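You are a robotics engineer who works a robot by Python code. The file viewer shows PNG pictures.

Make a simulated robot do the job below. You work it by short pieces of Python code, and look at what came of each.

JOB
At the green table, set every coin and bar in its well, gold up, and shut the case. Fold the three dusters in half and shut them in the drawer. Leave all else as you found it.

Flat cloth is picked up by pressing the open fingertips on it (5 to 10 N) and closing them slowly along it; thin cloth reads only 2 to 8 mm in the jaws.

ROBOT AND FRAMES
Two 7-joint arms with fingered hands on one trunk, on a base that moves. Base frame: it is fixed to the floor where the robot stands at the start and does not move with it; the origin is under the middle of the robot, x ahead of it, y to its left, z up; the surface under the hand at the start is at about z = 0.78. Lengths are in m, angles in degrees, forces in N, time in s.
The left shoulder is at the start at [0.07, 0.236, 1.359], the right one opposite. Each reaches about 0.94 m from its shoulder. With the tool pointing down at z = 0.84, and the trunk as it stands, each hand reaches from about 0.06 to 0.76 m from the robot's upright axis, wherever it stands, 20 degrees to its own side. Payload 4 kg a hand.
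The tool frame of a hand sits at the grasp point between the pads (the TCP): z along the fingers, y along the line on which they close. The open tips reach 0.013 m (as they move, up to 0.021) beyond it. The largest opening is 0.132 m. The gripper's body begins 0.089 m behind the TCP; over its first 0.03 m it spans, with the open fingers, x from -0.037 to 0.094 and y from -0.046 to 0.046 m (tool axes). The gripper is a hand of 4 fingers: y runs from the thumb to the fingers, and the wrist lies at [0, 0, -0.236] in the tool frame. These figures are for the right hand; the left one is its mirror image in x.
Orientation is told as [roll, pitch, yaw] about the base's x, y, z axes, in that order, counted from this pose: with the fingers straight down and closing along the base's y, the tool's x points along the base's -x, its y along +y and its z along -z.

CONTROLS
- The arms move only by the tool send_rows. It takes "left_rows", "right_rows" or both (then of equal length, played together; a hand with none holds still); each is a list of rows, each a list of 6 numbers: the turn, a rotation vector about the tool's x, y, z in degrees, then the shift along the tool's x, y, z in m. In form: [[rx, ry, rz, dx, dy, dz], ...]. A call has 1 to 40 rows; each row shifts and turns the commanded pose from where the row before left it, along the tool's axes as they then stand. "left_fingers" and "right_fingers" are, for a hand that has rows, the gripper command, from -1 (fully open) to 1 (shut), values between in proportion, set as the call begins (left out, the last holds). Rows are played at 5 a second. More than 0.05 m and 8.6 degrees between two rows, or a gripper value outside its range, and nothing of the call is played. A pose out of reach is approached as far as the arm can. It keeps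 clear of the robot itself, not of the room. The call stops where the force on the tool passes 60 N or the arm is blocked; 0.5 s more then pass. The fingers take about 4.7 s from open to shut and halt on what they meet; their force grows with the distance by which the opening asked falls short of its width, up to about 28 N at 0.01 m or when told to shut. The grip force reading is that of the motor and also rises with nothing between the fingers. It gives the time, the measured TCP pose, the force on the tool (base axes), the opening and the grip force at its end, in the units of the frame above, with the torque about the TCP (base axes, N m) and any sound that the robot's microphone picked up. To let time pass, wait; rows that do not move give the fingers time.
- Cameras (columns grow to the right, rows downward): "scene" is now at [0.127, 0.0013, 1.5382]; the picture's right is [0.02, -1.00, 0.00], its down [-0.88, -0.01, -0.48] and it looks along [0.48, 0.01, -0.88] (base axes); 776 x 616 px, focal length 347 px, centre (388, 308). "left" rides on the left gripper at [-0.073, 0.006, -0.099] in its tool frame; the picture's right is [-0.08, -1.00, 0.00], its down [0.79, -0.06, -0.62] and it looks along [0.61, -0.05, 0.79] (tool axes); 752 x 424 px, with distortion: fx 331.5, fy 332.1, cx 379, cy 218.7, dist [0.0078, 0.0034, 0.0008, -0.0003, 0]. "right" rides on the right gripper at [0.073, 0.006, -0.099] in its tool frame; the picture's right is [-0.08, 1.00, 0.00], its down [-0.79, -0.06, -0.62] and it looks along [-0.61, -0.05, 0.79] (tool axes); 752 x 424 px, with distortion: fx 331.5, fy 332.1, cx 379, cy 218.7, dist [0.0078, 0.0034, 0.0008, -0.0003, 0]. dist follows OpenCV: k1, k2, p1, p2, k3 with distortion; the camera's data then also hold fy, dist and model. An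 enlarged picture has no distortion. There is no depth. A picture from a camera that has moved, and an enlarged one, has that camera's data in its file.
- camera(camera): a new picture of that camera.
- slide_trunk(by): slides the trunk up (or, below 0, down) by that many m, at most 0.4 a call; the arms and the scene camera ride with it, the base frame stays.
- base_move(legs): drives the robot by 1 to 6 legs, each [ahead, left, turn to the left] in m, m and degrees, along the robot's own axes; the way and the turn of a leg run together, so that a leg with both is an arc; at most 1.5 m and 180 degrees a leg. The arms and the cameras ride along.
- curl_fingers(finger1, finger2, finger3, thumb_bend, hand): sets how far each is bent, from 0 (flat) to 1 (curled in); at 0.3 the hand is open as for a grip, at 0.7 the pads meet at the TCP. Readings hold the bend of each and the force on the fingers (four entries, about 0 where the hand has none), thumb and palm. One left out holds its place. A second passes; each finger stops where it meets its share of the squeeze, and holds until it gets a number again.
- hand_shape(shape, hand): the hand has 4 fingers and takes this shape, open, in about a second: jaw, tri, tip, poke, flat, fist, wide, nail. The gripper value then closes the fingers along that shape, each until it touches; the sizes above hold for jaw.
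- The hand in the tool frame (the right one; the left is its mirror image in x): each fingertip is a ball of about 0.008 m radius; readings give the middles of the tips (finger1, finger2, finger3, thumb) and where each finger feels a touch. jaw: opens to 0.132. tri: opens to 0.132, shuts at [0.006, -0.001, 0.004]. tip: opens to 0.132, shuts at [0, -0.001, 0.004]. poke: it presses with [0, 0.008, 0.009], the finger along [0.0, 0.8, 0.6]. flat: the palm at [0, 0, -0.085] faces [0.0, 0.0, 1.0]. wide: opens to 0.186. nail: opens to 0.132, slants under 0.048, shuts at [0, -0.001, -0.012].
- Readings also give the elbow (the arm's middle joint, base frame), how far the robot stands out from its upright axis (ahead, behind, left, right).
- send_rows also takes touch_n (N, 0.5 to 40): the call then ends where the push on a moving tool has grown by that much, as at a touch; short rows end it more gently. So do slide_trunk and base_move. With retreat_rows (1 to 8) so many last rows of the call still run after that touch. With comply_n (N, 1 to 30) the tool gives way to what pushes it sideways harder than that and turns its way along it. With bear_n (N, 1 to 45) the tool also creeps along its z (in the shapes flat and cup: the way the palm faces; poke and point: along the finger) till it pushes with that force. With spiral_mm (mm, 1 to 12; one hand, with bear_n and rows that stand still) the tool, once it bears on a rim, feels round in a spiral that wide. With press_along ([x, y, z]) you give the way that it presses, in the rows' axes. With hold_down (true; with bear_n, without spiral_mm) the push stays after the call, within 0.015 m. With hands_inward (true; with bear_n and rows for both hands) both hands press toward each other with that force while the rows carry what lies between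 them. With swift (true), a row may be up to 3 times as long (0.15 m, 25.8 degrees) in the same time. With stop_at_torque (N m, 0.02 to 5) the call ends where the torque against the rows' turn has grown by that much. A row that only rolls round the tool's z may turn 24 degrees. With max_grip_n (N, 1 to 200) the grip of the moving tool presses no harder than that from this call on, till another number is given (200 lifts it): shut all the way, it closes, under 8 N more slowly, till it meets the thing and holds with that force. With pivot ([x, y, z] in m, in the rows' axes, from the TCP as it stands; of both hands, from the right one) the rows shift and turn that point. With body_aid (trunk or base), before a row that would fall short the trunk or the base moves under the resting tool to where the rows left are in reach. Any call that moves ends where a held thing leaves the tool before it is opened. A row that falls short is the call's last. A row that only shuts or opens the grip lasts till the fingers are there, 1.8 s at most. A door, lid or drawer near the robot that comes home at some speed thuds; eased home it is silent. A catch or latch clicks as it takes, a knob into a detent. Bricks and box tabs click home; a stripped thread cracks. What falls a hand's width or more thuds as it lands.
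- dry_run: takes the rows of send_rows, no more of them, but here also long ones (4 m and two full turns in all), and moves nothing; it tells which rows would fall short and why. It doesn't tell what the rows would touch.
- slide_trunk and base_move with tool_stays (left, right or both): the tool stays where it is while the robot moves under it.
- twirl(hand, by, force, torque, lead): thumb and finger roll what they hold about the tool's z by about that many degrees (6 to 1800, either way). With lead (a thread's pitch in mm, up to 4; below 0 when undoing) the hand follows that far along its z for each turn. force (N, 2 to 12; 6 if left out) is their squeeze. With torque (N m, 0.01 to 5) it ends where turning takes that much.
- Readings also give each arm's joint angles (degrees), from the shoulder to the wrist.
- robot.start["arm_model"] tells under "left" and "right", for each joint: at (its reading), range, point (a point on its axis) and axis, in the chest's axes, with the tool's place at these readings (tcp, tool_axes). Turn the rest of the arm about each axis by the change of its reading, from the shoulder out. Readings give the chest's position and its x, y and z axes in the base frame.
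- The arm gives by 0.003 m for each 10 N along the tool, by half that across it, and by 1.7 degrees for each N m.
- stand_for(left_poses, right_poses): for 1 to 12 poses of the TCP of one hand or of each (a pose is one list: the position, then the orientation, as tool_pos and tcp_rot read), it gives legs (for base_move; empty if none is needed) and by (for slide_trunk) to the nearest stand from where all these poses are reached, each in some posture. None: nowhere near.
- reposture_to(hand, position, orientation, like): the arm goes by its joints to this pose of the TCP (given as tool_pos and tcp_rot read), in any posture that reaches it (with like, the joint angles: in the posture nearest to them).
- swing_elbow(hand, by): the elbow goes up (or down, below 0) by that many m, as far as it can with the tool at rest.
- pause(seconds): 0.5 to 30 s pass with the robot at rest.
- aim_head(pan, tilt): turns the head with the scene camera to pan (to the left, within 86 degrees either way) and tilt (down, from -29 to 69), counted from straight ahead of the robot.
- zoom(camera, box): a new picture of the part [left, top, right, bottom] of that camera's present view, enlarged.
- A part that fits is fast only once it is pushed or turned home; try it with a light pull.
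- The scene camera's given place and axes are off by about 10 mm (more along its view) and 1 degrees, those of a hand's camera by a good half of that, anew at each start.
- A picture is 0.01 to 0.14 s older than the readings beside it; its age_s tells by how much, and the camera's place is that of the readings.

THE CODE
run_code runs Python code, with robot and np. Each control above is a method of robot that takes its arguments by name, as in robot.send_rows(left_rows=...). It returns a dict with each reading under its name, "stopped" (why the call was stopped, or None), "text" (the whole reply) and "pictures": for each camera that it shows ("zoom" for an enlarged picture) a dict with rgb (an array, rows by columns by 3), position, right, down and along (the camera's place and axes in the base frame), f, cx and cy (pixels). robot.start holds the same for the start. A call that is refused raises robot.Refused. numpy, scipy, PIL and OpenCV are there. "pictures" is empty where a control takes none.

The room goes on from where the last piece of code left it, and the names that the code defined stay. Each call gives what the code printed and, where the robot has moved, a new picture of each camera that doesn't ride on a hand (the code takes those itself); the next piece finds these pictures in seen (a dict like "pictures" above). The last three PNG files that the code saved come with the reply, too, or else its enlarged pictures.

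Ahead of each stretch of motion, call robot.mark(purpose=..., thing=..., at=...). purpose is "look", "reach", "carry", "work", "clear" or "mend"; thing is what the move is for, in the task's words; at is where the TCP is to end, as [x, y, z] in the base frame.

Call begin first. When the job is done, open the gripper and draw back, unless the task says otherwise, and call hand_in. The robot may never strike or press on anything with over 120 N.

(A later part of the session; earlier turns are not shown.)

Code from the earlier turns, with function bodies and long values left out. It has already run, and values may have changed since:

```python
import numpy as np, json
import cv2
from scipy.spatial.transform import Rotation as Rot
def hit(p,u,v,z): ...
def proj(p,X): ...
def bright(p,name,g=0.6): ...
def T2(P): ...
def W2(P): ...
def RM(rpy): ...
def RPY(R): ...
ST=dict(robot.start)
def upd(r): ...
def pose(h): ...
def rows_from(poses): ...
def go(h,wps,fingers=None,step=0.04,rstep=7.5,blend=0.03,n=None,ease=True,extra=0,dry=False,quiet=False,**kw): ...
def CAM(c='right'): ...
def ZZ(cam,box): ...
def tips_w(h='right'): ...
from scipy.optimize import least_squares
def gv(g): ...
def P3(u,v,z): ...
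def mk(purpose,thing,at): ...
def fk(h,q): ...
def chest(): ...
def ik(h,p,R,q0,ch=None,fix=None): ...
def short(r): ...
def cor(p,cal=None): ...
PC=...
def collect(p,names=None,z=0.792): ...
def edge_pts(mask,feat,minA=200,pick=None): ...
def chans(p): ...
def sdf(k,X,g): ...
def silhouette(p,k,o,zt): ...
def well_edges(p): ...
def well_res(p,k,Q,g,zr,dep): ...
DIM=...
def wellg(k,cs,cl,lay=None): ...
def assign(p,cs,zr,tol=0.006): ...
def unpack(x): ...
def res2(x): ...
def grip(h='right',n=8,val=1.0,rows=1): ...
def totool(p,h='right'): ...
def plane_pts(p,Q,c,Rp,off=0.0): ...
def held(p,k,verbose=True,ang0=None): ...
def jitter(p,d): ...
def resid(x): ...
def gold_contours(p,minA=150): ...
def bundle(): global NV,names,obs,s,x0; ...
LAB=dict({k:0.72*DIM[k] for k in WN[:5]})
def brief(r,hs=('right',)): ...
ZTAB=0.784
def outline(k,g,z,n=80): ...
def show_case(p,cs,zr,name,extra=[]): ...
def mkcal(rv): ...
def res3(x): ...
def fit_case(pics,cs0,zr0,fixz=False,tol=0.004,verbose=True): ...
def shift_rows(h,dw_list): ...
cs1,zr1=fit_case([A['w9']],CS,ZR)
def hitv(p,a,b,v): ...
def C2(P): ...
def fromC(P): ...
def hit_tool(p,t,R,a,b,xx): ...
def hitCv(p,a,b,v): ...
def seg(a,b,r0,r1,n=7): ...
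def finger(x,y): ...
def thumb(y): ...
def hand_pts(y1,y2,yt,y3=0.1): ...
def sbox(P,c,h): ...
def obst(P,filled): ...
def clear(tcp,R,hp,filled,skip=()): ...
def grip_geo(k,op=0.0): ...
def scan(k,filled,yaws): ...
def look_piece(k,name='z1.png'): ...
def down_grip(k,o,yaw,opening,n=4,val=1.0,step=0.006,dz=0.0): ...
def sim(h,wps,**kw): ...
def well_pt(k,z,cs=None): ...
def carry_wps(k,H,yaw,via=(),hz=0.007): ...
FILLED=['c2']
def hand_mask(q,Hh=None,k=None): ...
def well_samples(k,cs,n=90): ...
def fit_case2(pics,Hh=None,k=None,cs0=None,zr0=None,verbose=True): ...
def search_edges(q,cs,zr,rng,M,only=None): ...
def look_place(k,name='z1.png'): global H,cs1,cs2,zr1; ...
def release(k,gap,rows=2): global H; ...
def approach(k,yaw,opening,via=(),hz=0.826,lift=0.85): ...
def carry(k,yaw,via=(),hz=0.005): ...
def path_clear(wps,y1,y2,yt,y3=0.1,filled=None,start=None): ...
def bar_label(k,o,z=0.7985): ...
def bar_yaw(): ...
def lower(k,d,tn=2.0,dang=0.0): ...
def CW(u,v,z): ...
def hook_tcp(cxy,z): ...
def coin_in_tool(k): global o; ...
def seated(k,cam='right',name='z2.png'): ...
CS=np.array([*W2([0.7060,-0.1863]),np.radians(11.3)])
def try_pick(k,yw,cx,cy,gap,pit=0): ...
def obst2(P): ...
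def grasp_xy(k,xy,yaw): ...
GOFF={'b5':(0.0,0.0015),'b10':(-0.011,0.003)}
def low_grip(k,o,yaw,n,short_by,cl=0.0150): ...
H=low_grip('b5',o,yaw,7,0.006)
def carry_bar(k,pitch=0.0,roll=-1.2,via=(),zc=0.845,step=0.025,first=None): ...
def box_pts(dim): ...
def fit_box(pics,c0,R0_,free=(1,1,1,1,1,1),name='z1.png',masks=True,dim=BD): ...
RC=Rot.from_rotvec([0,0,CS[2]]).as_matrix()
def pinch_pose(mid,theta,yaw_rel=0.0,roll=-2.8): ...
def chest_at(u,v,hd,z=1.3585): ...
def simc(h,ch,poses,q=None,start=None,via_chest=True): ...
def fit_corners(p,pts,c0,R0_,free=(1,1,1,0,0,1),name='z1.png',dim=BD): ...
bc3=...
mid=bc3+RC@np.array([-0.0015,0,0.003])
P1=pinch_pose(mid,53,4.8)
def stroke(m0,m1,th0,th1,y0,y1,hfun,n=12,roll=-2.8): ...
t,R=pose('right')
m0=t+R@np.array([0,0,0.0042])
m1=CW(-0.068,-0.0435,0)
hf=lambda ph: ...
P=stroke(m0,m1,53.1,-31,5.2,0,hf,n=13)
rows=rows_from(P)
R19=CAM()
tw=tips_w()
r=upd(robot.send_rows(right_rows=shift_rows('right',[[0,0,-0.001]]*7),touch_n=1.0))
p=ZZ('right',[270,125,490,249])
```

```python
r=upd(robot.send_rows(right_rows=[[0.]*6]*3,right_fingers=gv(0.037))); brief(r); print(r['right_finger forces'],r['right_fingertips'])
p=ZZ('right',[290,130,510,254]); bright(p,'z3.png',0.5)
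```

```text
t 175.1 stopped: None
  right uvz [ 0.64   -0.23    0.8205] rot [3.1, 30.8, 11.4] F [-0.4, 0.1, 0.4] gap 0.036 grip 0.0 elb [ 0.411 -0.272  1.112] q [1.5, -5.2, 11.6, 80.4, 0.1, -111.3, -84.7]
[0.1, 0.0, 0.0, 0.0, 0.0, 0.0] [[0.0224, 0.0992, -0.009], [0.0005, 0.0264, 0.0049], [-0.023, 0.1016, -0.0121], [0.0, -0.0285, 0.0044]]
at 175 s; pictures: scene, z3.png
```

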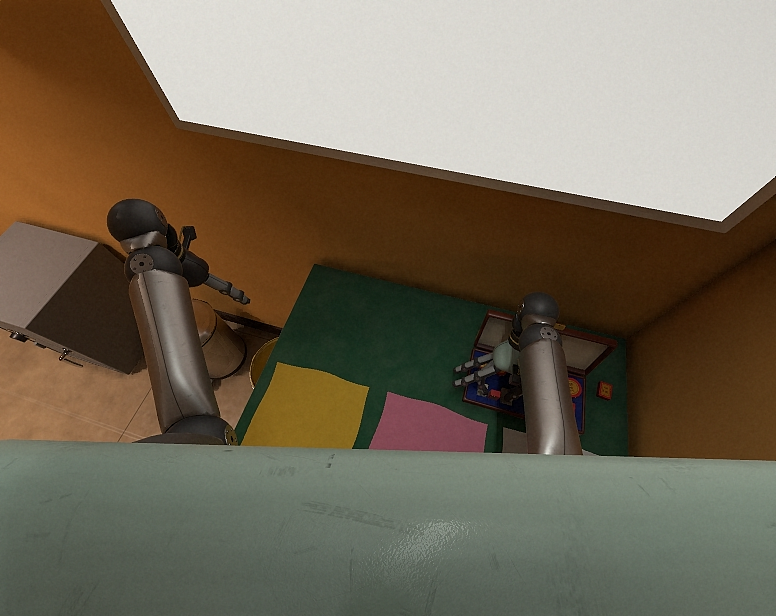

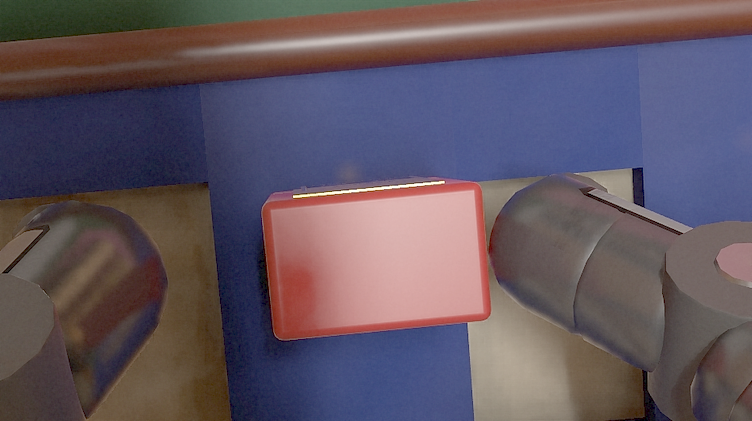

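```python
Rs=RC@np.array([[0,0,1.],[0,1,0],[-1,0,0]])   # long axis down, local z away from the robot
sc,sR=fit_corners(p,[((-1,-1,-1),(260,199)),((-1,1,-1),(484,179)),((-1,1,1),(493,321)),((-1,-1,1),(273,342))],CW(-0.069,-0.039,0.8173),Rs,free=(1,1,0,0,0,1))
ang=np.degrees(np.arctan2(-(RC.T@sR[:,1])[0],(RC.T@sR[:,1])[1])); print(ang)
t,R=pose('right'); m0=t+R@np.array([0,0,0.0042]); m1=sc+RC@np.array([-0.0035+0.003,-0.0015,-0.001])
Pa=pinch_pose(m0+RC@np.array([0,0.0045,0.001]),-29,0); Pb=pinch_pose(m1,58,ang)
Pm=[pinch_pose(m0+RC@np.array([0,0.0045,0.001])+(m1-m0-RC@np.array([0,0.0045,0.001]))*s_,-29+87*s_,ang*s_) for s_ in np.linspace(0,1,12)]
r=upd(robot.send_rows(right_rows=rows_from([(t,R)]+Pm))); brief(r)
p=ZZ('right',[270,125,490,249]); bright(p,'z3.png',0.5); print(r['right_fingertips'])
```

```text
box C [-0.0708 -0.0381  0.8173] long [ 0.  0. -1.] width [-0.0033  1.      0.    ] rms px 1.2
0.18680317431124832
t 178.1 stopped: None
  right uvz [ 0.6316 -0.2264  0.8184] rot [2.5, -58.0, 11.7] F [-0.2, 0.0, 0.1] gap 0.036 grip 0.0 elb [ 0.203 -0.387  1.167] q [-38.1, 6.9, -20.3, 94.1, 30.5, 0.9, -76.7]
[[0.0227, 0.1034, -0.0132], [0.0005, 0.0264, 0.0049], [-0.023, 0.1016, -0.0121], [0.0, -0.0285, 0.0044]]
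at 178 s; pictures: scene, z1.png, z3.png
```

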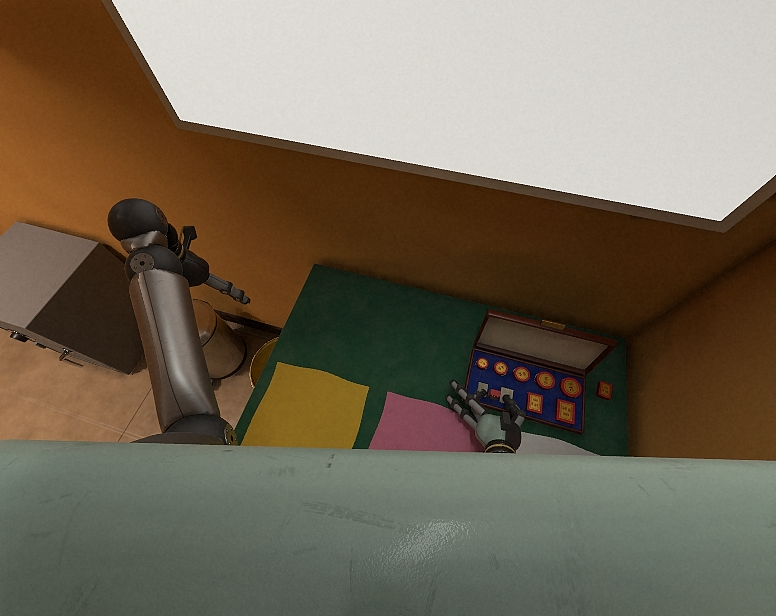

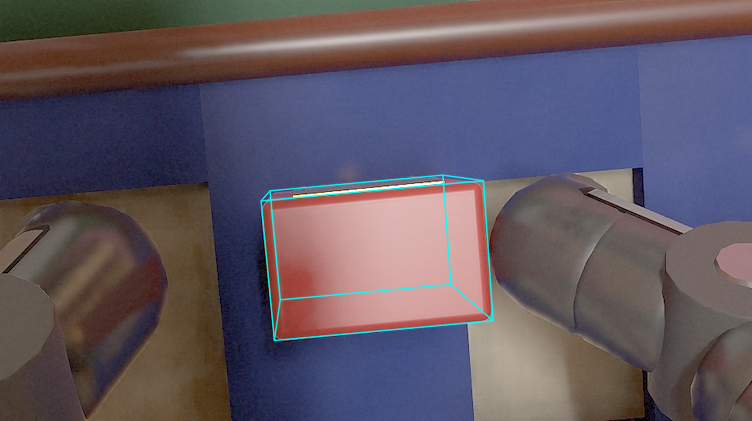

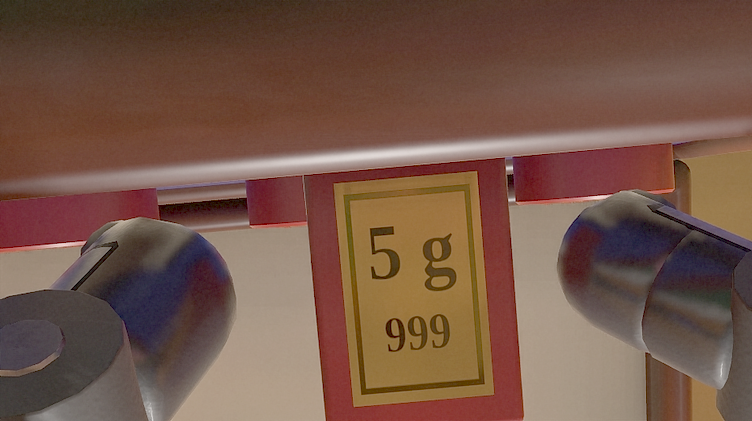

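```python
def label_pose(p,k,c0,R0_):
    q=cor(p); Q=min([Q for Q in gold_contours(p) if len(Q)>30],key=lambda Q:np.linalg.norm(Q.mean(0)-proj(q,c0)))
    f=lambda x:np.append(sdf(k,plane_pts(q,Q,c0+x[:3],Rot.from_rotvec(x[3:]).as_matrix()@R0_),[0,0,0,*LAB[k]]),x[3:]*3e-3)
    s_=least_squares(f,np.zeros(6),loss='soft_l1',f_scale=2e-4,x_scale=[1e-3]*3+[0.05]*3); c=c0+s_.x[:3]; R=Rot.from_rotvec(s_.x[3:]).as_matrix()@R0_
    print('label C',C2(c),'normal',RC.T@R[:,2],'long',RC.T@R[:,0],'res',np.median(np.abs(s_.fun)).round(5)); return c,R
Rl=RC@np.array([[0,0,-1.],[0,1,0],[1,0,0]])
lc,lR=label_pose(p,'b5',CW(-0.075,-0.039,0.816),Rl)
tw=np.array(tips_w()); print(C2(tw[[1,3]]),C2(tw[[1,3]].mean(0)))
```

```text
label C [-0.0763 -0.0373  0.8155] normal [-0.9999 -0.0005  0.0169] long [0.0169 0.0058 0.9998] res 1e-05
[[-0.0719 -0.0131  0.816 ]
 [-0.0696 -0.0679  0.8154]] [-0.0707 -0.0405  0.8157]
at 178 s; pictures: none, as the robot has not moved
```

```python
r=upd(robot.send_rows(right_rows=shift_rows('right',[RC@np.array([-0.0018,0,0])])))
r=grip(n=3,val=1.0); print(r.get('right_touch'))
p=ZZ('right',[270,125,490,249]); lc,lR=label_pose(p,'b5',lc,lR); tw=np.array(tips_w()); print(C2(tw[[1,3]]))
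t,R=pose('right'); m0=t+R@np.array([0,0,0.0042]); ff=r['right_finger forces']; depth=(RC.T@(tw[[1,3]].mean(0)-lc))[0]; print('pinch behind face',depth)
if ff[1]>1.5 and ff[4]>1.5 and depth>0.0025:
    m1=well_pt('b5',0)-RC@np.array([(m0-lc)[2]*-1,(RC.T@(lc-m0))[1],0])
    P=stroke(m0,m1,58,-31,0.3,0,lambda ph:np.interp(ph,[0,4,15,55,89],[0,0.003,0.0065,0.0065,0.001]),n=14); P[0]=(t,R)
    mk('carry','5 g bar',P[-1][0]-[0,0,0.006])
    r=upd(robot.send_rows(right_rows=rows_from(P)+[[0.]*6])); brief(r); print(r['right_finger forces'],r.get('right_touch'))
    if not r['stopped']: d=look_place('b5')
```

```text
t 180.0 stopped: None
  right uvz [ 0.6296 -0.2265  0.8185] rot [2.4, -57.9, 11.7] F [-0.2, -0.3, 0.2] gap 0.019 grip 3.1 elb [ 0.201 -0.387  1.168] q [-38.4, 6.9, -20.4, 94.3, 30.6, 0.9, -76.7]
  ff [0.1, 2.6, 0.1, 0.1, 2.6, 0.0] [[0.0222, 0.0967, -0.0066], [0.0003, 0.0168, 0.0045], [-0.0236, 0.0928, -0.0041], [0.0007, -0.0191, 0.0039]]
[None, [0.0004, 0.0098, 0.0048], None, [-0.0001, -0.0118, 0.0036]]
label C [-0.0766 -0.0403  0.8158] normal [-0.9994 -0.0293  0.0178] long [ 0.0182 -0.0118  0.9998] res 1e-05
[[-0.0736 -0.0228  0.8162]
 [-0.0728 -0.0587  0.8154]]
pinch behind face 0.0033635152253886397
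t 183.3 stopped: None
  right uvz [ 0.6474 -0.1991  0.8209] rot [2.9, 31.2, 11.4] F [-0.1, -0.1, -0.2] gap 0.0187 grip 3.3 elb [ 0.422 -0.261  1.115] q [3.8, -6.4, 9.0, 77.6, 0.3, -110.8, -81.6]
[0.1, 2.4, 0.0, 0.0, 2.5, 0.0] [None, [-0.0004, 0.011, 0.0053], None, [0.001, -0.0103, 0.0036]]
Traceback (most recent call last):
  File "code103", line 11, in <module>
    if not r['stopped']: d=look_place('b5')
                           ~~~~~~~~~~^^^^^^
  File "code45", line 26, in look_place
    ph_=ZZ('right',[260,105,510,246]); pw=ZZ('right',[130,0,640,288]); H=held(ph_,k)
                                                                         ~~~~^^^^^^^
  File "code23", line 15, in held
    Qs=gold_contours(p); Qs=[Q for Q in Qs if len(Q)>30]; Q=min(Qs,key=lambda Q:np.linalg.norm(Q.mean(0)-px))
                                                            ~~~^^^^^^^^^^^^^^^^^^^^^^^^^^^^^^^^^^^^^^^^^^^^^^
ValueError: min() iterable argument is empty
at 183 s; pictures: scene, 380_zoom.png, 382_zoom.png, 383_zoom.png
```

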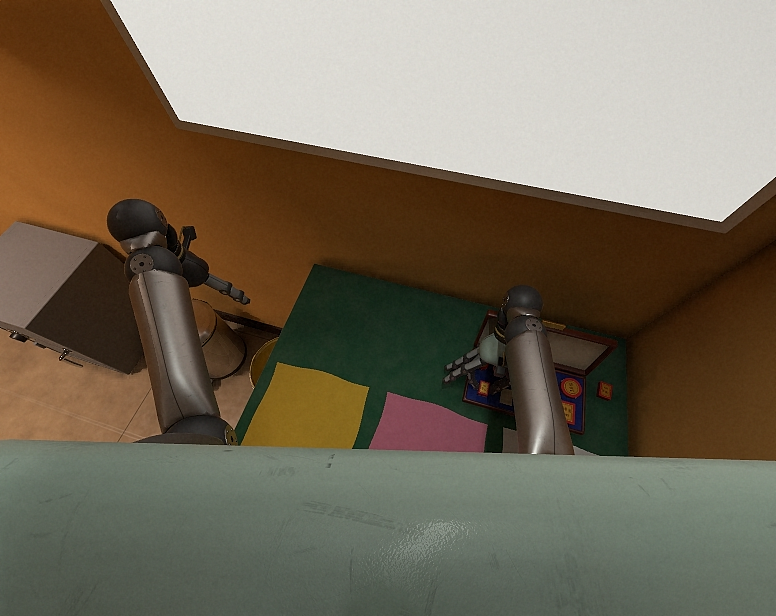

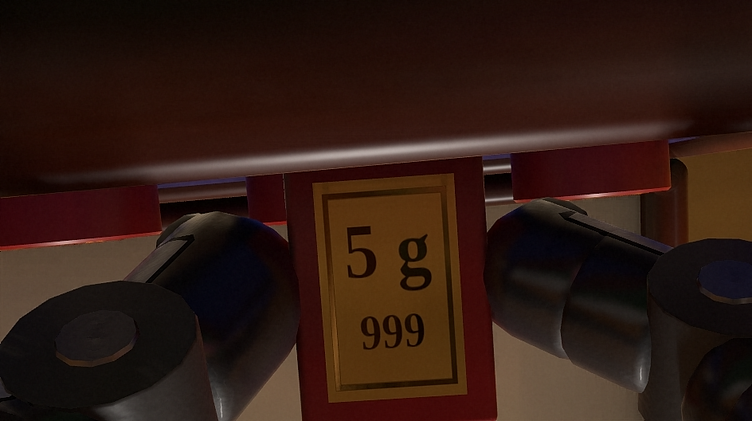

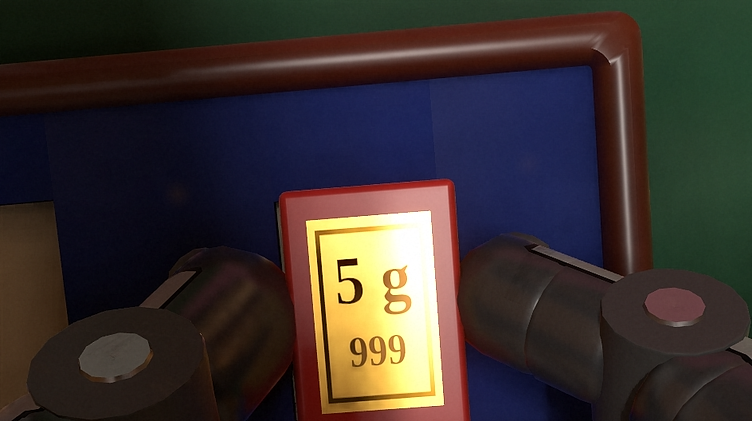

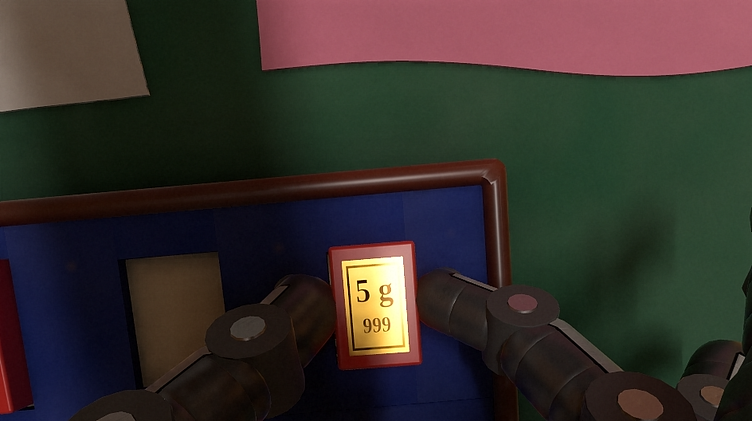

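```python
def held_glare(k,R0_=None):
    p=ZZ('right',[270,145,490,269]); q=cor(p); Rr,G,Bb=chans(p); t,R=pose('right'); c0=t+R@np.array([0,0,0.0042])+[0,0,0.0035]
    m=((G>0.62*Rr)&(Rr>120)).astype(np.uint8); m=cv2.morphologyEx(m,cv2.MORPH_CLOSE,np.ones((15,15),np.uint8)); m=cv2.morphologyEx(m,cv2.MORPH_OPEN,np.ones((5,5),np.uint8))
    cs_=cv2.findContours(m,cv2.RETR_EXTERNAL,cv2.CHAIN_APPROX_NONE)[0]; c=max(cs_,key=cv2.contourArea); M=cv2.fillPoly(np.zeros(m.shape,np.uint8),[cv2.convexHull(c)],1); Q=edge_pts(M,G)[0][0]
    f=lambda x:np.append(sdf(k,plane_pts(q,Q,c0+x[:3],Rot.from_rotvec(x[3:]).as_matrix()@RC),[0,0,0,*LAB[k]]),x[3:]*2e-3)
    s_=least_squares(f,np.zeros(6),loss='soft_l1',f_scale=1e-4,x_scale=[1e-3]*3+[0.05]*3); top=c0+s_.x[:3]; Rb=Rot.from_rotvec(s_.x[3:]).as_matrix()@RC
    Hh=dict(top=top,bot=top-0.014*Rb[:,2],R=Rb,ang=np.degrees(np.arctan2(Rb[1,0],Rb[0,0])),pic=p)
    print('bar top C',C2(top),'bot',C2(Hh['bot']),'tilt',np.degrees((RC.T@Rb[:,2])[:2]).round(1),'ang',round(Hh['ang'],1),'res',np.median(np.abs(s_.fun)).round(5)); return Hh
def look_b5():
    global H,cs1,zr1,cs2
    H=held_glare('b5'); pw=ZZ('right',[170,110,530,313]); cs1,zr1=fit_case2([pw],H,'b5'); cs2=cs1
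    d=well_pt('b5',zr1,cs1)-H['bot']; print('to well',T2(d),'dang',round(np.degrees(cs1[2])-H['ang'],1))
    show_case(H['pic'],cs1,zr1,'z1.png',[outline('b5',[0,0,0,*DIM['b5']],-0.014)@H['R'].T+H['top']]); show_case(pw,cs1,zr1,'z2.png'); return d
d=look_b5()
sv=dict(ST); q=cor(R19); print('b5 well far-left corner etc from before',C2(hit(q,428,252,0.8013)),C2(hit(q,474,177,0.8013)),'b10',C2(hit(q,287,185,0.8013)),C2(hit(q,351,181,0.8013)))
```

```text
bar top C [-0.0638 -0.0115  0.8371] bot [-0.066  -0.0119  0.8232] tilt [9.  1.4] ang 10.6 res 5e-05
case [[('b10', 72)]] [ 0.708  -0.1874] 11.28 0.8021 res 2e-05
to well [ 0.0061 -0.0015 -0.0211] dang 0.7
b5 well far-left corner etc from before [-0.0447 -0.0254  0.8013] [-0.0767 -0.0028  0.8013] b10 [-0.0804 -0.0857  0.8013] [-0.0797 -0.0573  0.8013]
at 183 s; pictures: z1.png, z2.png
```

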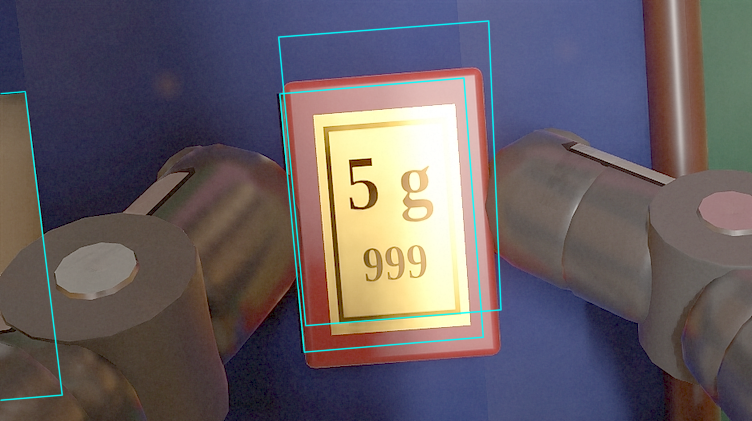

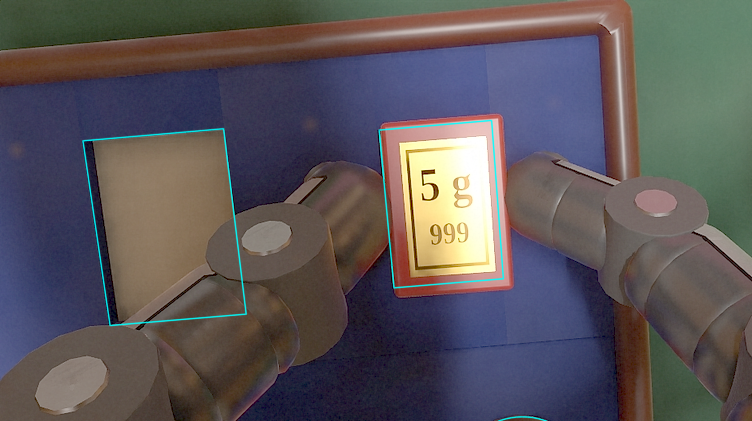

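```python
def held_glare(k):
    p=ZZ('right',[270,145,490,269]); q=cor(p); Rr,G,Bb=chans(p); t,R=pose('right'); c0=t+R@np.array([0,0,0.0042])+[0,0,0.0035]
    m=(((G-Bb)>25)&(Rr>110)&(G>0.5*Rr)|(G>235)).astype(np.uint8); m=cv2.morphologyEx(m,cv2.MORPH_OPEN,np.ones((2,2),np.uint8)); m=cv2.morphologyEx(m,cv2.MORPH_CLOSE,np.ones((13,13),np.uint8))
    cs_=cv2.findContours(m,cv2.RETR_EXTERNAL,cv2.CHAIN_APPROX_NONE)[0]; c=max(cs_,key=cv2.contourArea); M=cv2.fillPoly(np.zeros(m.shape,np.uint8),[cv2.convexHull(c)],1); Q=edge_pts(M,G)[0][0]
    f=lambda x:np.append(sdf(k,plane_pts(q,Q,c0+x[:3],Rot.from_rotvec(x[3:]).as_matrix()@RC),[0,0,0,*LAB[k]]),x[3:]*2e-3)
    s_=least_squares(f,np.zeros(6),loss='soft_l1',f_scale=1e-4,x_scale=[1e-3]*3+[0.05]*3); top=c0+s_.x[:3]; Rb=Rot.from_rotvec(s_.x[3:]).as_matrix()@RC
    Hh=dict(top=top,bot=top-0.014*Rb[:,2],R=Rb,ang=np.degrees(np.arctan2(Rb[1,0],Rb[0,0])),pic=p)
    print('bar top C',C2(top),'bot',C2(Hh['bot']),'tilt',np.degrees((RC.T@Rb[:,2])[:2]).round(1),'ang',round(Hh['ang'],1),'res',np.median(np.abs(s_.fun)).round(5)); return Hh
d=look_b5()
```

```text
bar top C [-0.0612 -0.0124  0.8213] bot [-0.0613 -0.012   0.8073] tilt [ 0.4 -1.5] ang 10.9 res 1e-05
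case [[('b10', 72)]] [ 0.708  -0.1874] 11.28 0.8021 res 1e-05
to well [ 0.0014 -0.0014 -0.0052] dang 0.4
at 183 s; pictures: z1.png, z2.png
```

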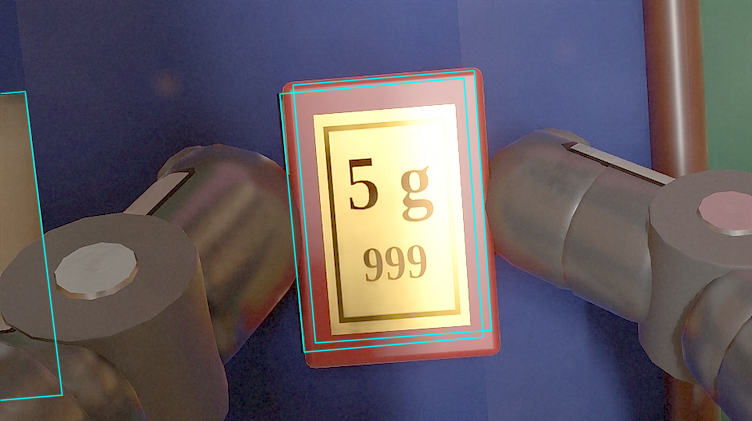

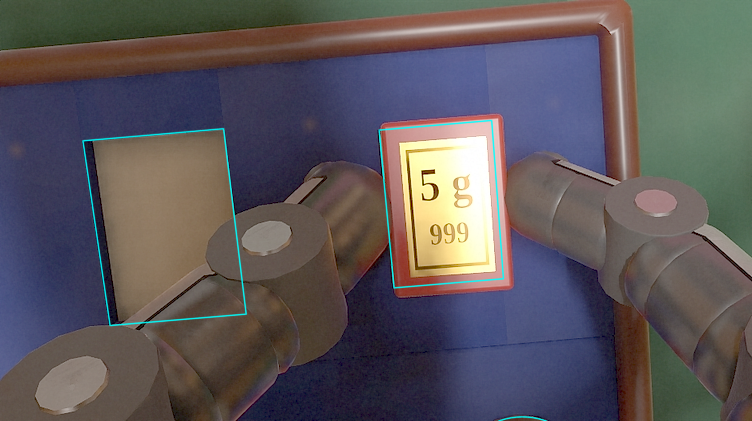

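```python
r=upd(robot.send_rows(right_rows=shift_rows('right',[W2([0.0014,-0.0016,0]),[0,0,-0.0005]]+[[0,0,-0.001]]*10),touch_n=1.2)); brief(r); print(r['right_finger forces'],r.get('right_touch'))
d=look_b5()
```

```text
t 185.1 stopped: stopped in row 7 (right hand): the force on the tool changed by as much as was asked; the commanded pose now lies on the row's line, as far along as the tool got
  right uvz [ 0.6476 -0.2     0.8174] rot [2.8, 31.0, 11.4] F [-0.1, -0.1, 0.3] gap 0.019 grip 2.4 elb [ 0.423 -0.262  1.115] q [4.0, -6.3, 9.1, 76.9, 0.2, -110.1, -81.7]
  !! stopped in row 7 (right hand): the force on the tool changed by as much as was asked; the commanded pose now lies on the row's line, as far along as the tool got
[0.0, 2.4, 0.0, 0.0, 2.4, 0.0] [None, [0.0001, 0.0115, 0.0043], None, [0.0005, -0.0111, 0.0039]]
bar top C [-0.0608 -0.0132  0.8178] bot [-0.0609 -0.0129  0.8038] tilt [ 0.3 -1.3] ang 11.1 res 1e-05
case [[('b10', 72)]] [ 0.708  -0.1871] 11.29 0.802 res 1e-05
to well [ 0.001  -0.0002 -0.0018] dang 0.2
at 185 s; pictures: scene, z1.png, z2.png
```

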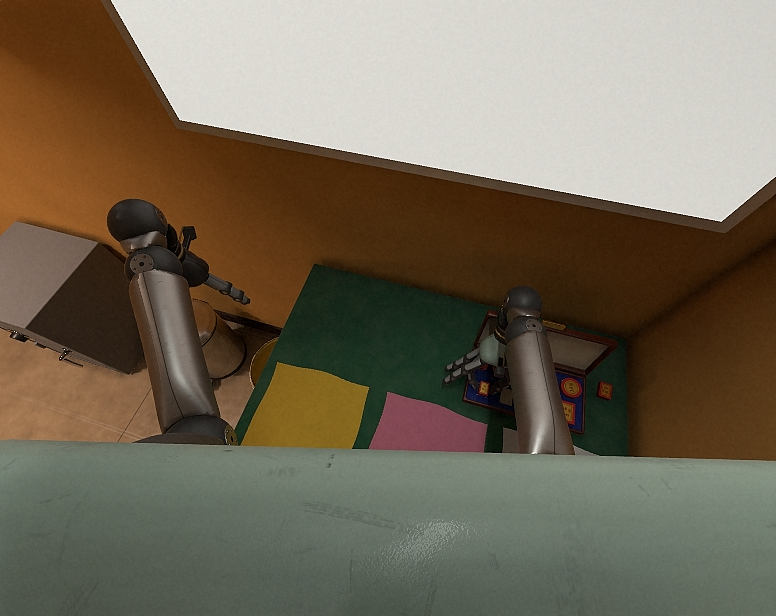

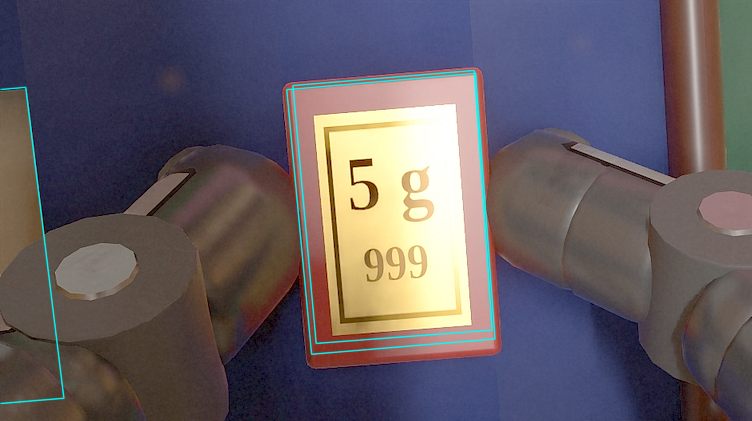

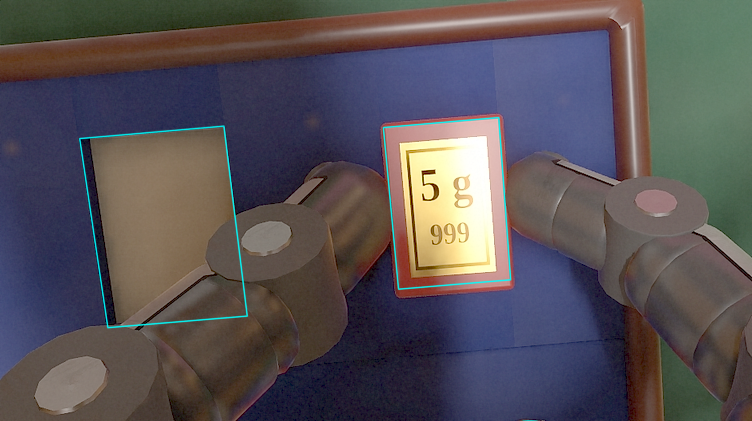

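```python
r=upd(robot.send_rows(right_rows=shift_rows('right',[W2([0.0012,-0.0003,0.0003]),[0,0,-0.0003]]+[[0,0,-0.0007]]*7),touch_n=1.5)); brief(r); print(r['right_finger forces'],r.get('right_touch'))
d=look_b5()
```

```text
t 186.0 stopped: stopped in row 2 (right hand): the force on the tool changed by as much as was asked; the commanded pose now lies on the row's line, as far along as the tool got
  right uvz [ 0.6492 -0.2003  0.8175] rot [2.9, 31.0, 11.4] F [-0.3, 0.2, 0.2] gap 0.019 grip 3.0 elb [ 0.424 -0.262  1.115] q [4.2, -6.2, 9.2, 76.6, 0.2, -110.1, -81.7]
  !! stopped in row 2 (right hand): the force on the tool changed by as much as was asked; the commanded pose now lies on the row's line, as far along as the tool got
[0.0, 2.4, 0.0, 0.0, 2.5, 0.0] [None, [0.0003, 0.0107, 0.0052], None, [-0.0003, -0.0112, 0.0041]]
bar top C [-0.0595 -0.0135  0.8177] bot [-0.0596 -0.0132  0.8037] tilt [ 0.2 -1.3] ang 11.1 res 1e-05
case [[('b10', 74)]] [ 0.7082 -0.1873] 11.25 0.8019 res 1e-05
to well [-0.0002 -0.     -0.0018] dang 0.1
at 186 s; pictures: scene, z1.png, z2.png
```

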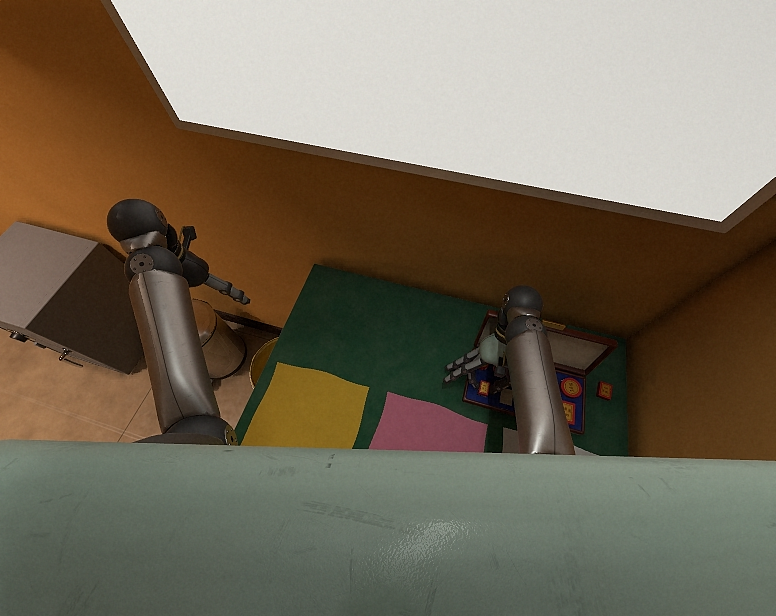

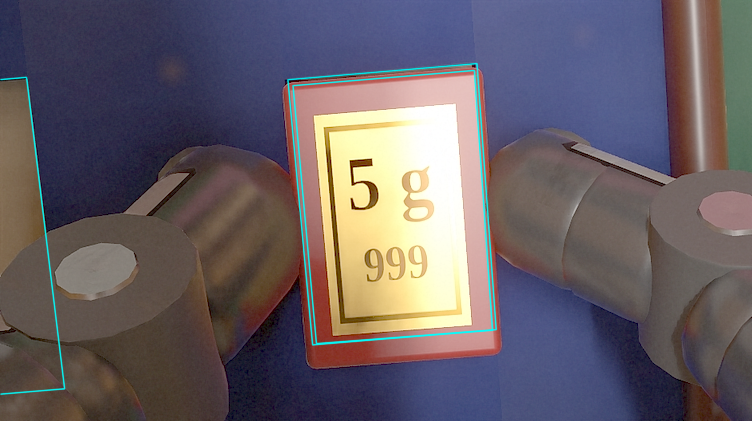

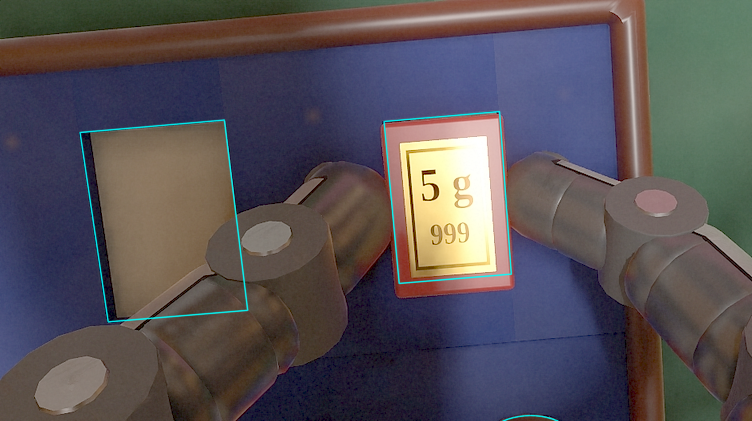

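```python
mk('clear','5 g bar',pose('right')[0]+[0,0,0.04])
r=upd(robot.send_rows(right_rows=[[0.]*6]*2,right_fingers=gv(0.028))); brief(r); print(r['right_finger forces'])
d=look_b5()
```

```text
t 187.7 stopped: None
  right uvz [ 0.6491 -0.2001  0.8175] rot [2.9, 31.0, 11.4] F [-0.5, 0.2, 0.6] gap 0.0265 grip 0.1 elb [ 0.424 -0.262  1.115] q [4.2, -6.2, 9.2, 76.6, 0.2, -110.1, -81.7]
[0.0, 0.0, 0.1, 0.0, 0.0, 0.0]
bar top C [-0.0597 -0.0135  0.8102] bot [-0.06   -0.0134  0.7962] tilt [ 1.2 -0.4] ang 11.4 res 1e-05
case [[('b10', 73)]] [ 0.7082 -0.1873] 11.25 0.8019 res 1e-05
to well [0.0002 0.0001 0.0057] dang -0.2
at 188 s; pictures: scene, z1.png, z2.png
```

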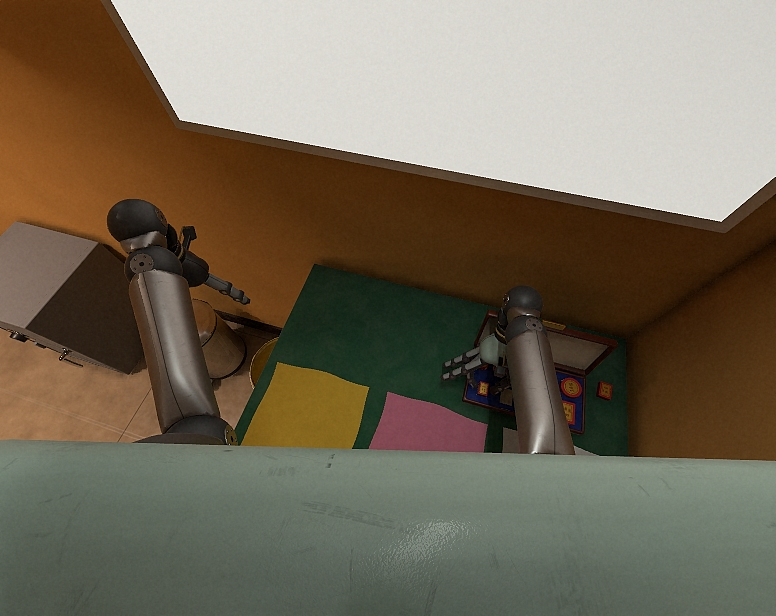

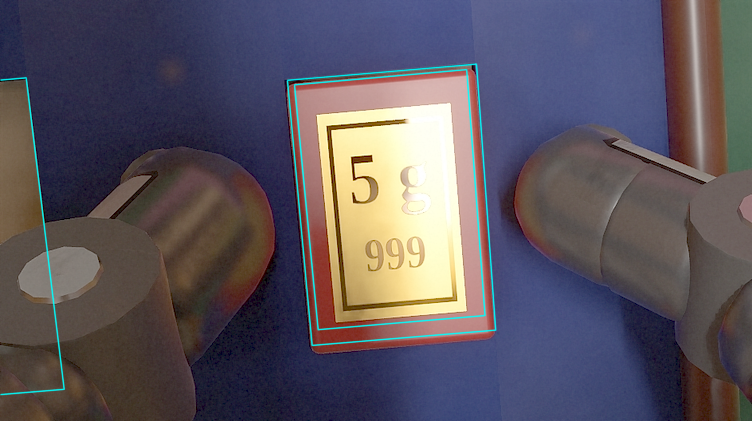

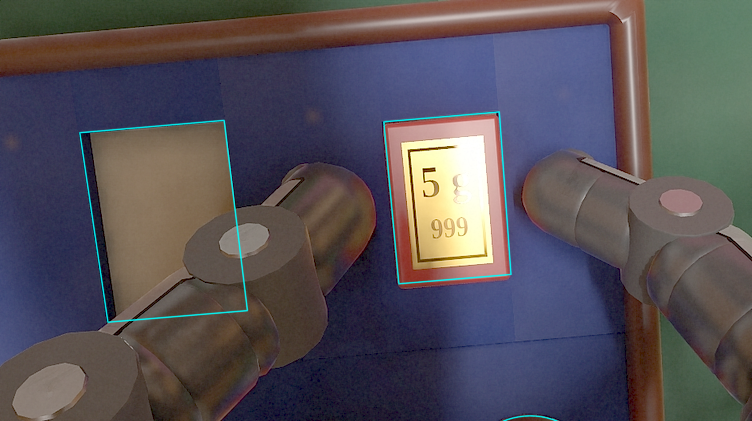

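```python
FILLED.append('b5'); p0,R=pose('right')
GOFF['b10']=(-0.012,0.002); yaw=np.degrees(CS[2])-2.0
try_pick('b10',-2,-0.012,0.002,0.037)
g=grasp_xy('b10',W2(PC['b10']),yaw); mk('reach','10 g bar',[*g,ZTAB+0.015])
r=go('right',[(p0+RC@np.array([-0.004,0,0.018]),None),(CW(-0.06,-0.10,0.856),[0,0,yaw])],step=0.03,blend=0.015)
r=upd(robot.hand_shape(shape='jaw',hand='right'))
wps=[(CW(-0.03,-0.298,0.85),[0,0,yaw]),(np.array([*(g+W2([-0.012,0])),0.828]),[0,0,yaw])]; print(sim('right',wps))
r=go('right',wps,step=0.014,blend=0.02,fingers=gv(0.037)); print(r['right_fingertips'])
o=look_piece('b10'); R20=CAM(); bright(R20,'z2.png',0.55)
```

```text
b10 -2 -0.012 0.002 0.037 case:1.7 lid:2.5 c24:11.9
t 189.4 stopped: None
  right uvz [ 0.6471 -0.2867  0.8552] rot [0.1, 0.0, 9.3] F [-0.4, 0.1, 0.2] gap 0.0265 grip 0.0 elb [ 0.287 -0.311  1.121] q [-20.0, -4.2, 11.0, 110.8, -2.4, -90.3, -82.6]
(array([  -2.,   -1.,   45.,   90.,  -10.,  -88., -109.]), array([ 0.391, -0.318,  1.109]), 'min v', np.float64(-0.318))
t 194.6 stopped: None
  right uvz [ 0.7043 -0.4882  0.8273] rot [0.0, 0.1, 9.3] F [-0.4, 0.0, 0.2] gap 0.0372 grip 0.0 elb [ 0.391 -0.318  1.109] q [-2.2, -1.6, 46.3, 90.6, -12.3, -87.8, -107.2]
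[[0.0233, 0.0264, 0.0051], [0.0, 0.0262, 0.005], [-0.0232, 0.0274, 0.0047], [0.0001, -0.0281, 0.0042]]
look b10 [ 0.7286 -0.4868] ztop 0.798 {'ang': 4.6339, 'L': 0.0293, 'W': 0.0198, 'e': 0.0}
at 195 s; pictures: scene, z1.png, z2.png
```

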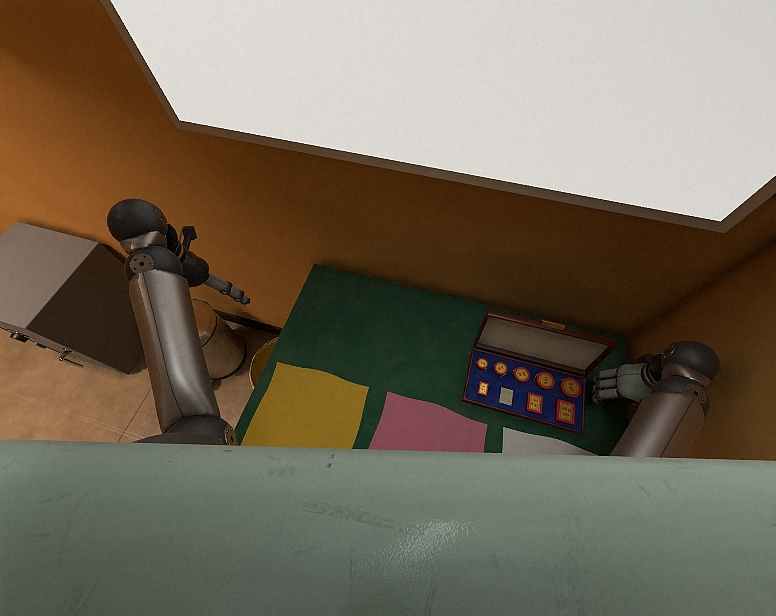

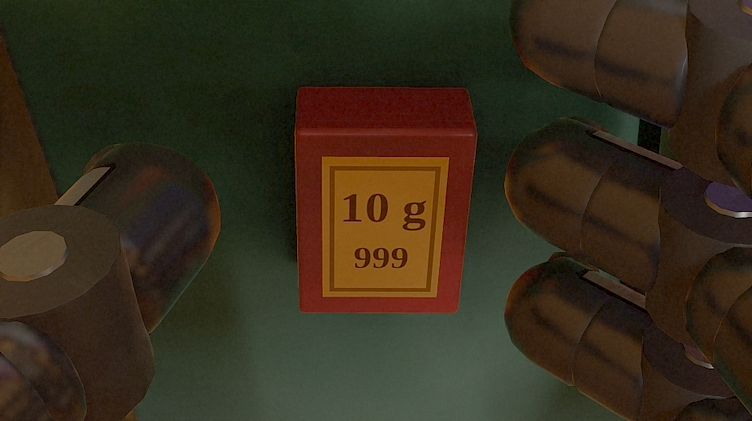

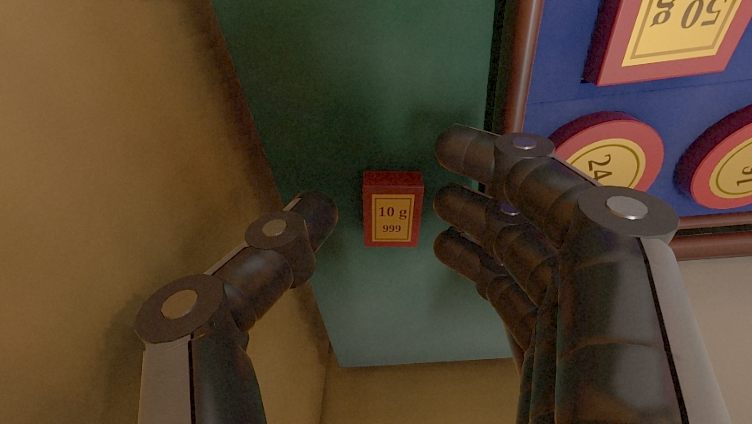

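```python
bar_label('b10',o,0.7987); yaw=8.3
Rg=RM([0,0,yaw])@Rot.from_euler('x',-1.8,degrees=True).as_matrix(); g=grasp_xy('b10',o['xy'],yaw)
r=go('right',[(np.array([*g,0.820]),Rg),(np.array([*g,0.8015]),Rg)],step=0.005,blend=0.004,touch_n=3)
if not r['stopped']:
    r=upd(robot.send_rows(right_rows=shift_rows('right',[[0,0,-0.0008]]*6),touch_n=1.3)); brief(r); print(r['right_finger forces'],r.get('right_touch'))
    r=grip(n=5,val=gv(0.028-0.0055),rows=1); print(r.get('right_touch'))
p=ZZ('right',[260,150,510,291]); bright(p,'z1.png'); H=held(p,'b10')
```

```text
b10 (np.float64(0.029125333979709858), np.float64(0.019706832604312097))
t 196.8 stopped: None
  right uvz [ 0.7156 -0.4877  0.8019] rot [1.5, -0.2, 8.4] F [-0.3, -0.2, 0.3] gap 0.0372 grip 0.1 elb [ 0.405 -0.323  1.11 ] q [0.1, -0.2, 46.9, 83.7, -12.3, -83.9, -107.1]
t 198.6 stopped: stopped in row 6 (right hand): the force on the tool changed by as much as was asked; the commanded pose now lies on the row's line, as far along as the tool got
  right uvz [ 0.716  -0.4875  0.7995] rot [1.4, -0.1, 8.4] F [-0.5, -0.3, 0.2] gap 0.0377 grip 0.0 elb [ 0.406 -0.324  1.11 ] q [0.1, 0.0, 46.7, 83.2, -12.2, -83.5, -106.9]
  !! stopped in row 6 (right hand): the force on the tool changed by as much as was asked; the commanded pose now lies on the row's line, as far along as the tool got
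[0.0, 0.1, 0.1, 0.0, 0.1, 0.0] None
t 199.9 stopped: None
  right uvz [ 0.7154 -0.4867  0.7992] rot [1.5, -0.1, 8.4] F [-0.2, -0.2, 0.3] gap 0.026 grip 4.7 elb [ 0.405 -0.323  1.11 ] q [0.0, -0.1, 46.7, 83.2, -12.3, -83.5, -106.9]
  ff [0.0, 2.4, 0.6, 0.0, 3.0, 0.1] [[0.0231, 0.0169, 0.004], [-0.0003, 0.021, 0.0052], [-0.0228, 0.0204, 0.0045], [0.0004, -0.0214, 0.0031]]
[None, [0.0003, 0.0152, 0.0047], [-0.0232, 0.0137, 0.0047], [-0.0005, -0.0123, 0.0028]]
held b10 top-tcp uvz [ 0.0132 -0.0003 -0.0008] bot uvz [ 0.7286 -0.4876  0.7844] normal uv deg [-0.3  2.3] ang 5.7 res 3e-05 0.01098
at 200 s; pictures: scene, z1.png
```

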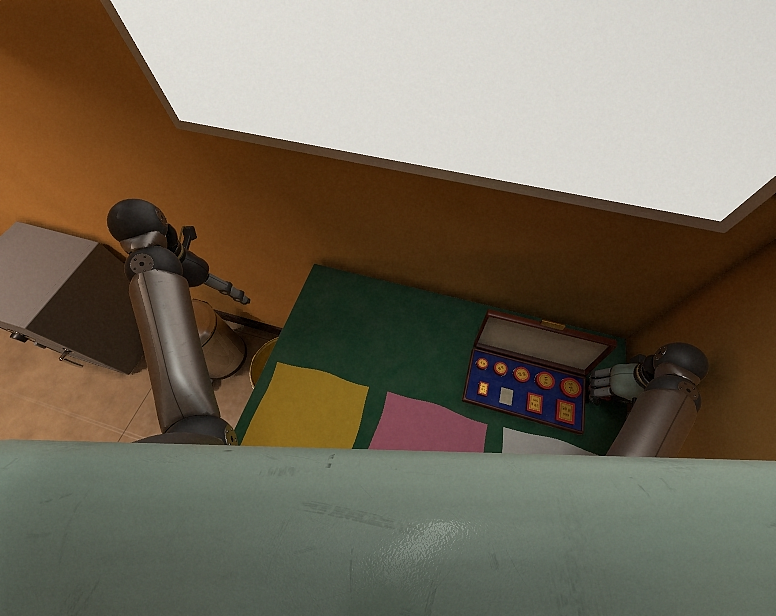

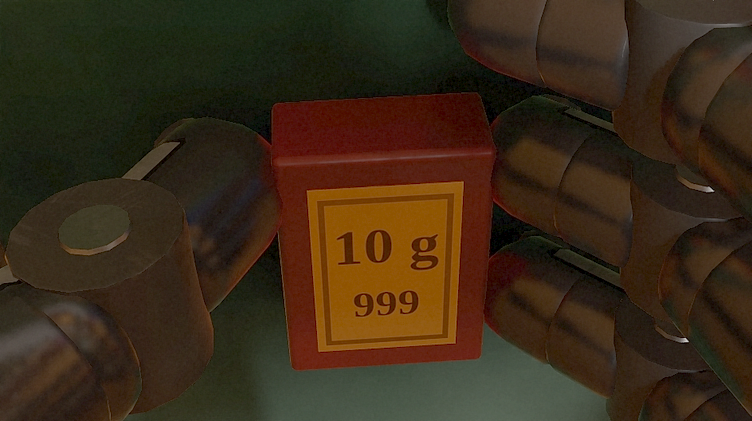

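```python
def inhand(Hh):
    t,R=pose('right'); print('in tool',R.T@(Hh['top']-t),'n',np.degrees((R.T@Hh['R'][:,2])[:2]).round(1),'yaw',round(Hh['ang']-ST['right_tcp_rot'][2],1))
inhand(H); p0,R=pose('right'); mk('carry','10 g bar',well_pt('b10',0.8155)-(H['top']-p0)*[1,1,0])
r=go('right',[(p0+W2([-0.002,0,0.005]),None),(p0+W2([-0.045,0,0.006]),None)],step=0.012,blend=0.003,extra=1); print(r['right_finger forces'],r.get('right_touch'),r['right_fingertips'])
p=ZZ('right',[260,150,510,291]); bright(p,'z1.png'); H=held(p,'b10'); inhand(H)
```

```text
in tool [-0.0132  0.0003  0.0008] n [0.3 3.8] yaw -2.7
t 201.4 stopped: None
  right uvz [ 0.6702 -0.4866  0.8049] rot [1.8, 0.0, 8.3] F [0.0, -0.3, 0.2] gap 0.0255 grip 5.2 elb [ 0.374 -0.302  1.109] q [-3.7, -5.1, 51.6, 90.5, -15.4, -85.0, -108.7]
[0.0, 2.6, 0.7, 0.0, 3.1, 0.1] [None, [-0.0006, 0.0145, 0.0048], [-0.0233, 0.0131, 0.0052], [-0.001, -0.0133, 0.0033]] [[0.0231, 0.0169, 0.004], [0.0006, 0.0207, 0.006], [-0.0228, 0.0204, 0.0045], [0.0004, -0.0214, 0.0031]]
held b10 top-tcp uvz [ 0.013  -0.0004 -0.0012] bot uvz [ 0.6831 -0.4875  0.7897] normal uv deg [0.3 2.2] ang 5.5 res 4e-05 0.01051
in tool [-0.013   0.0002  0.0012] n [-0.2  4. ] yaw -2.8
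at 201 s; pictures: scene, z1.png
```

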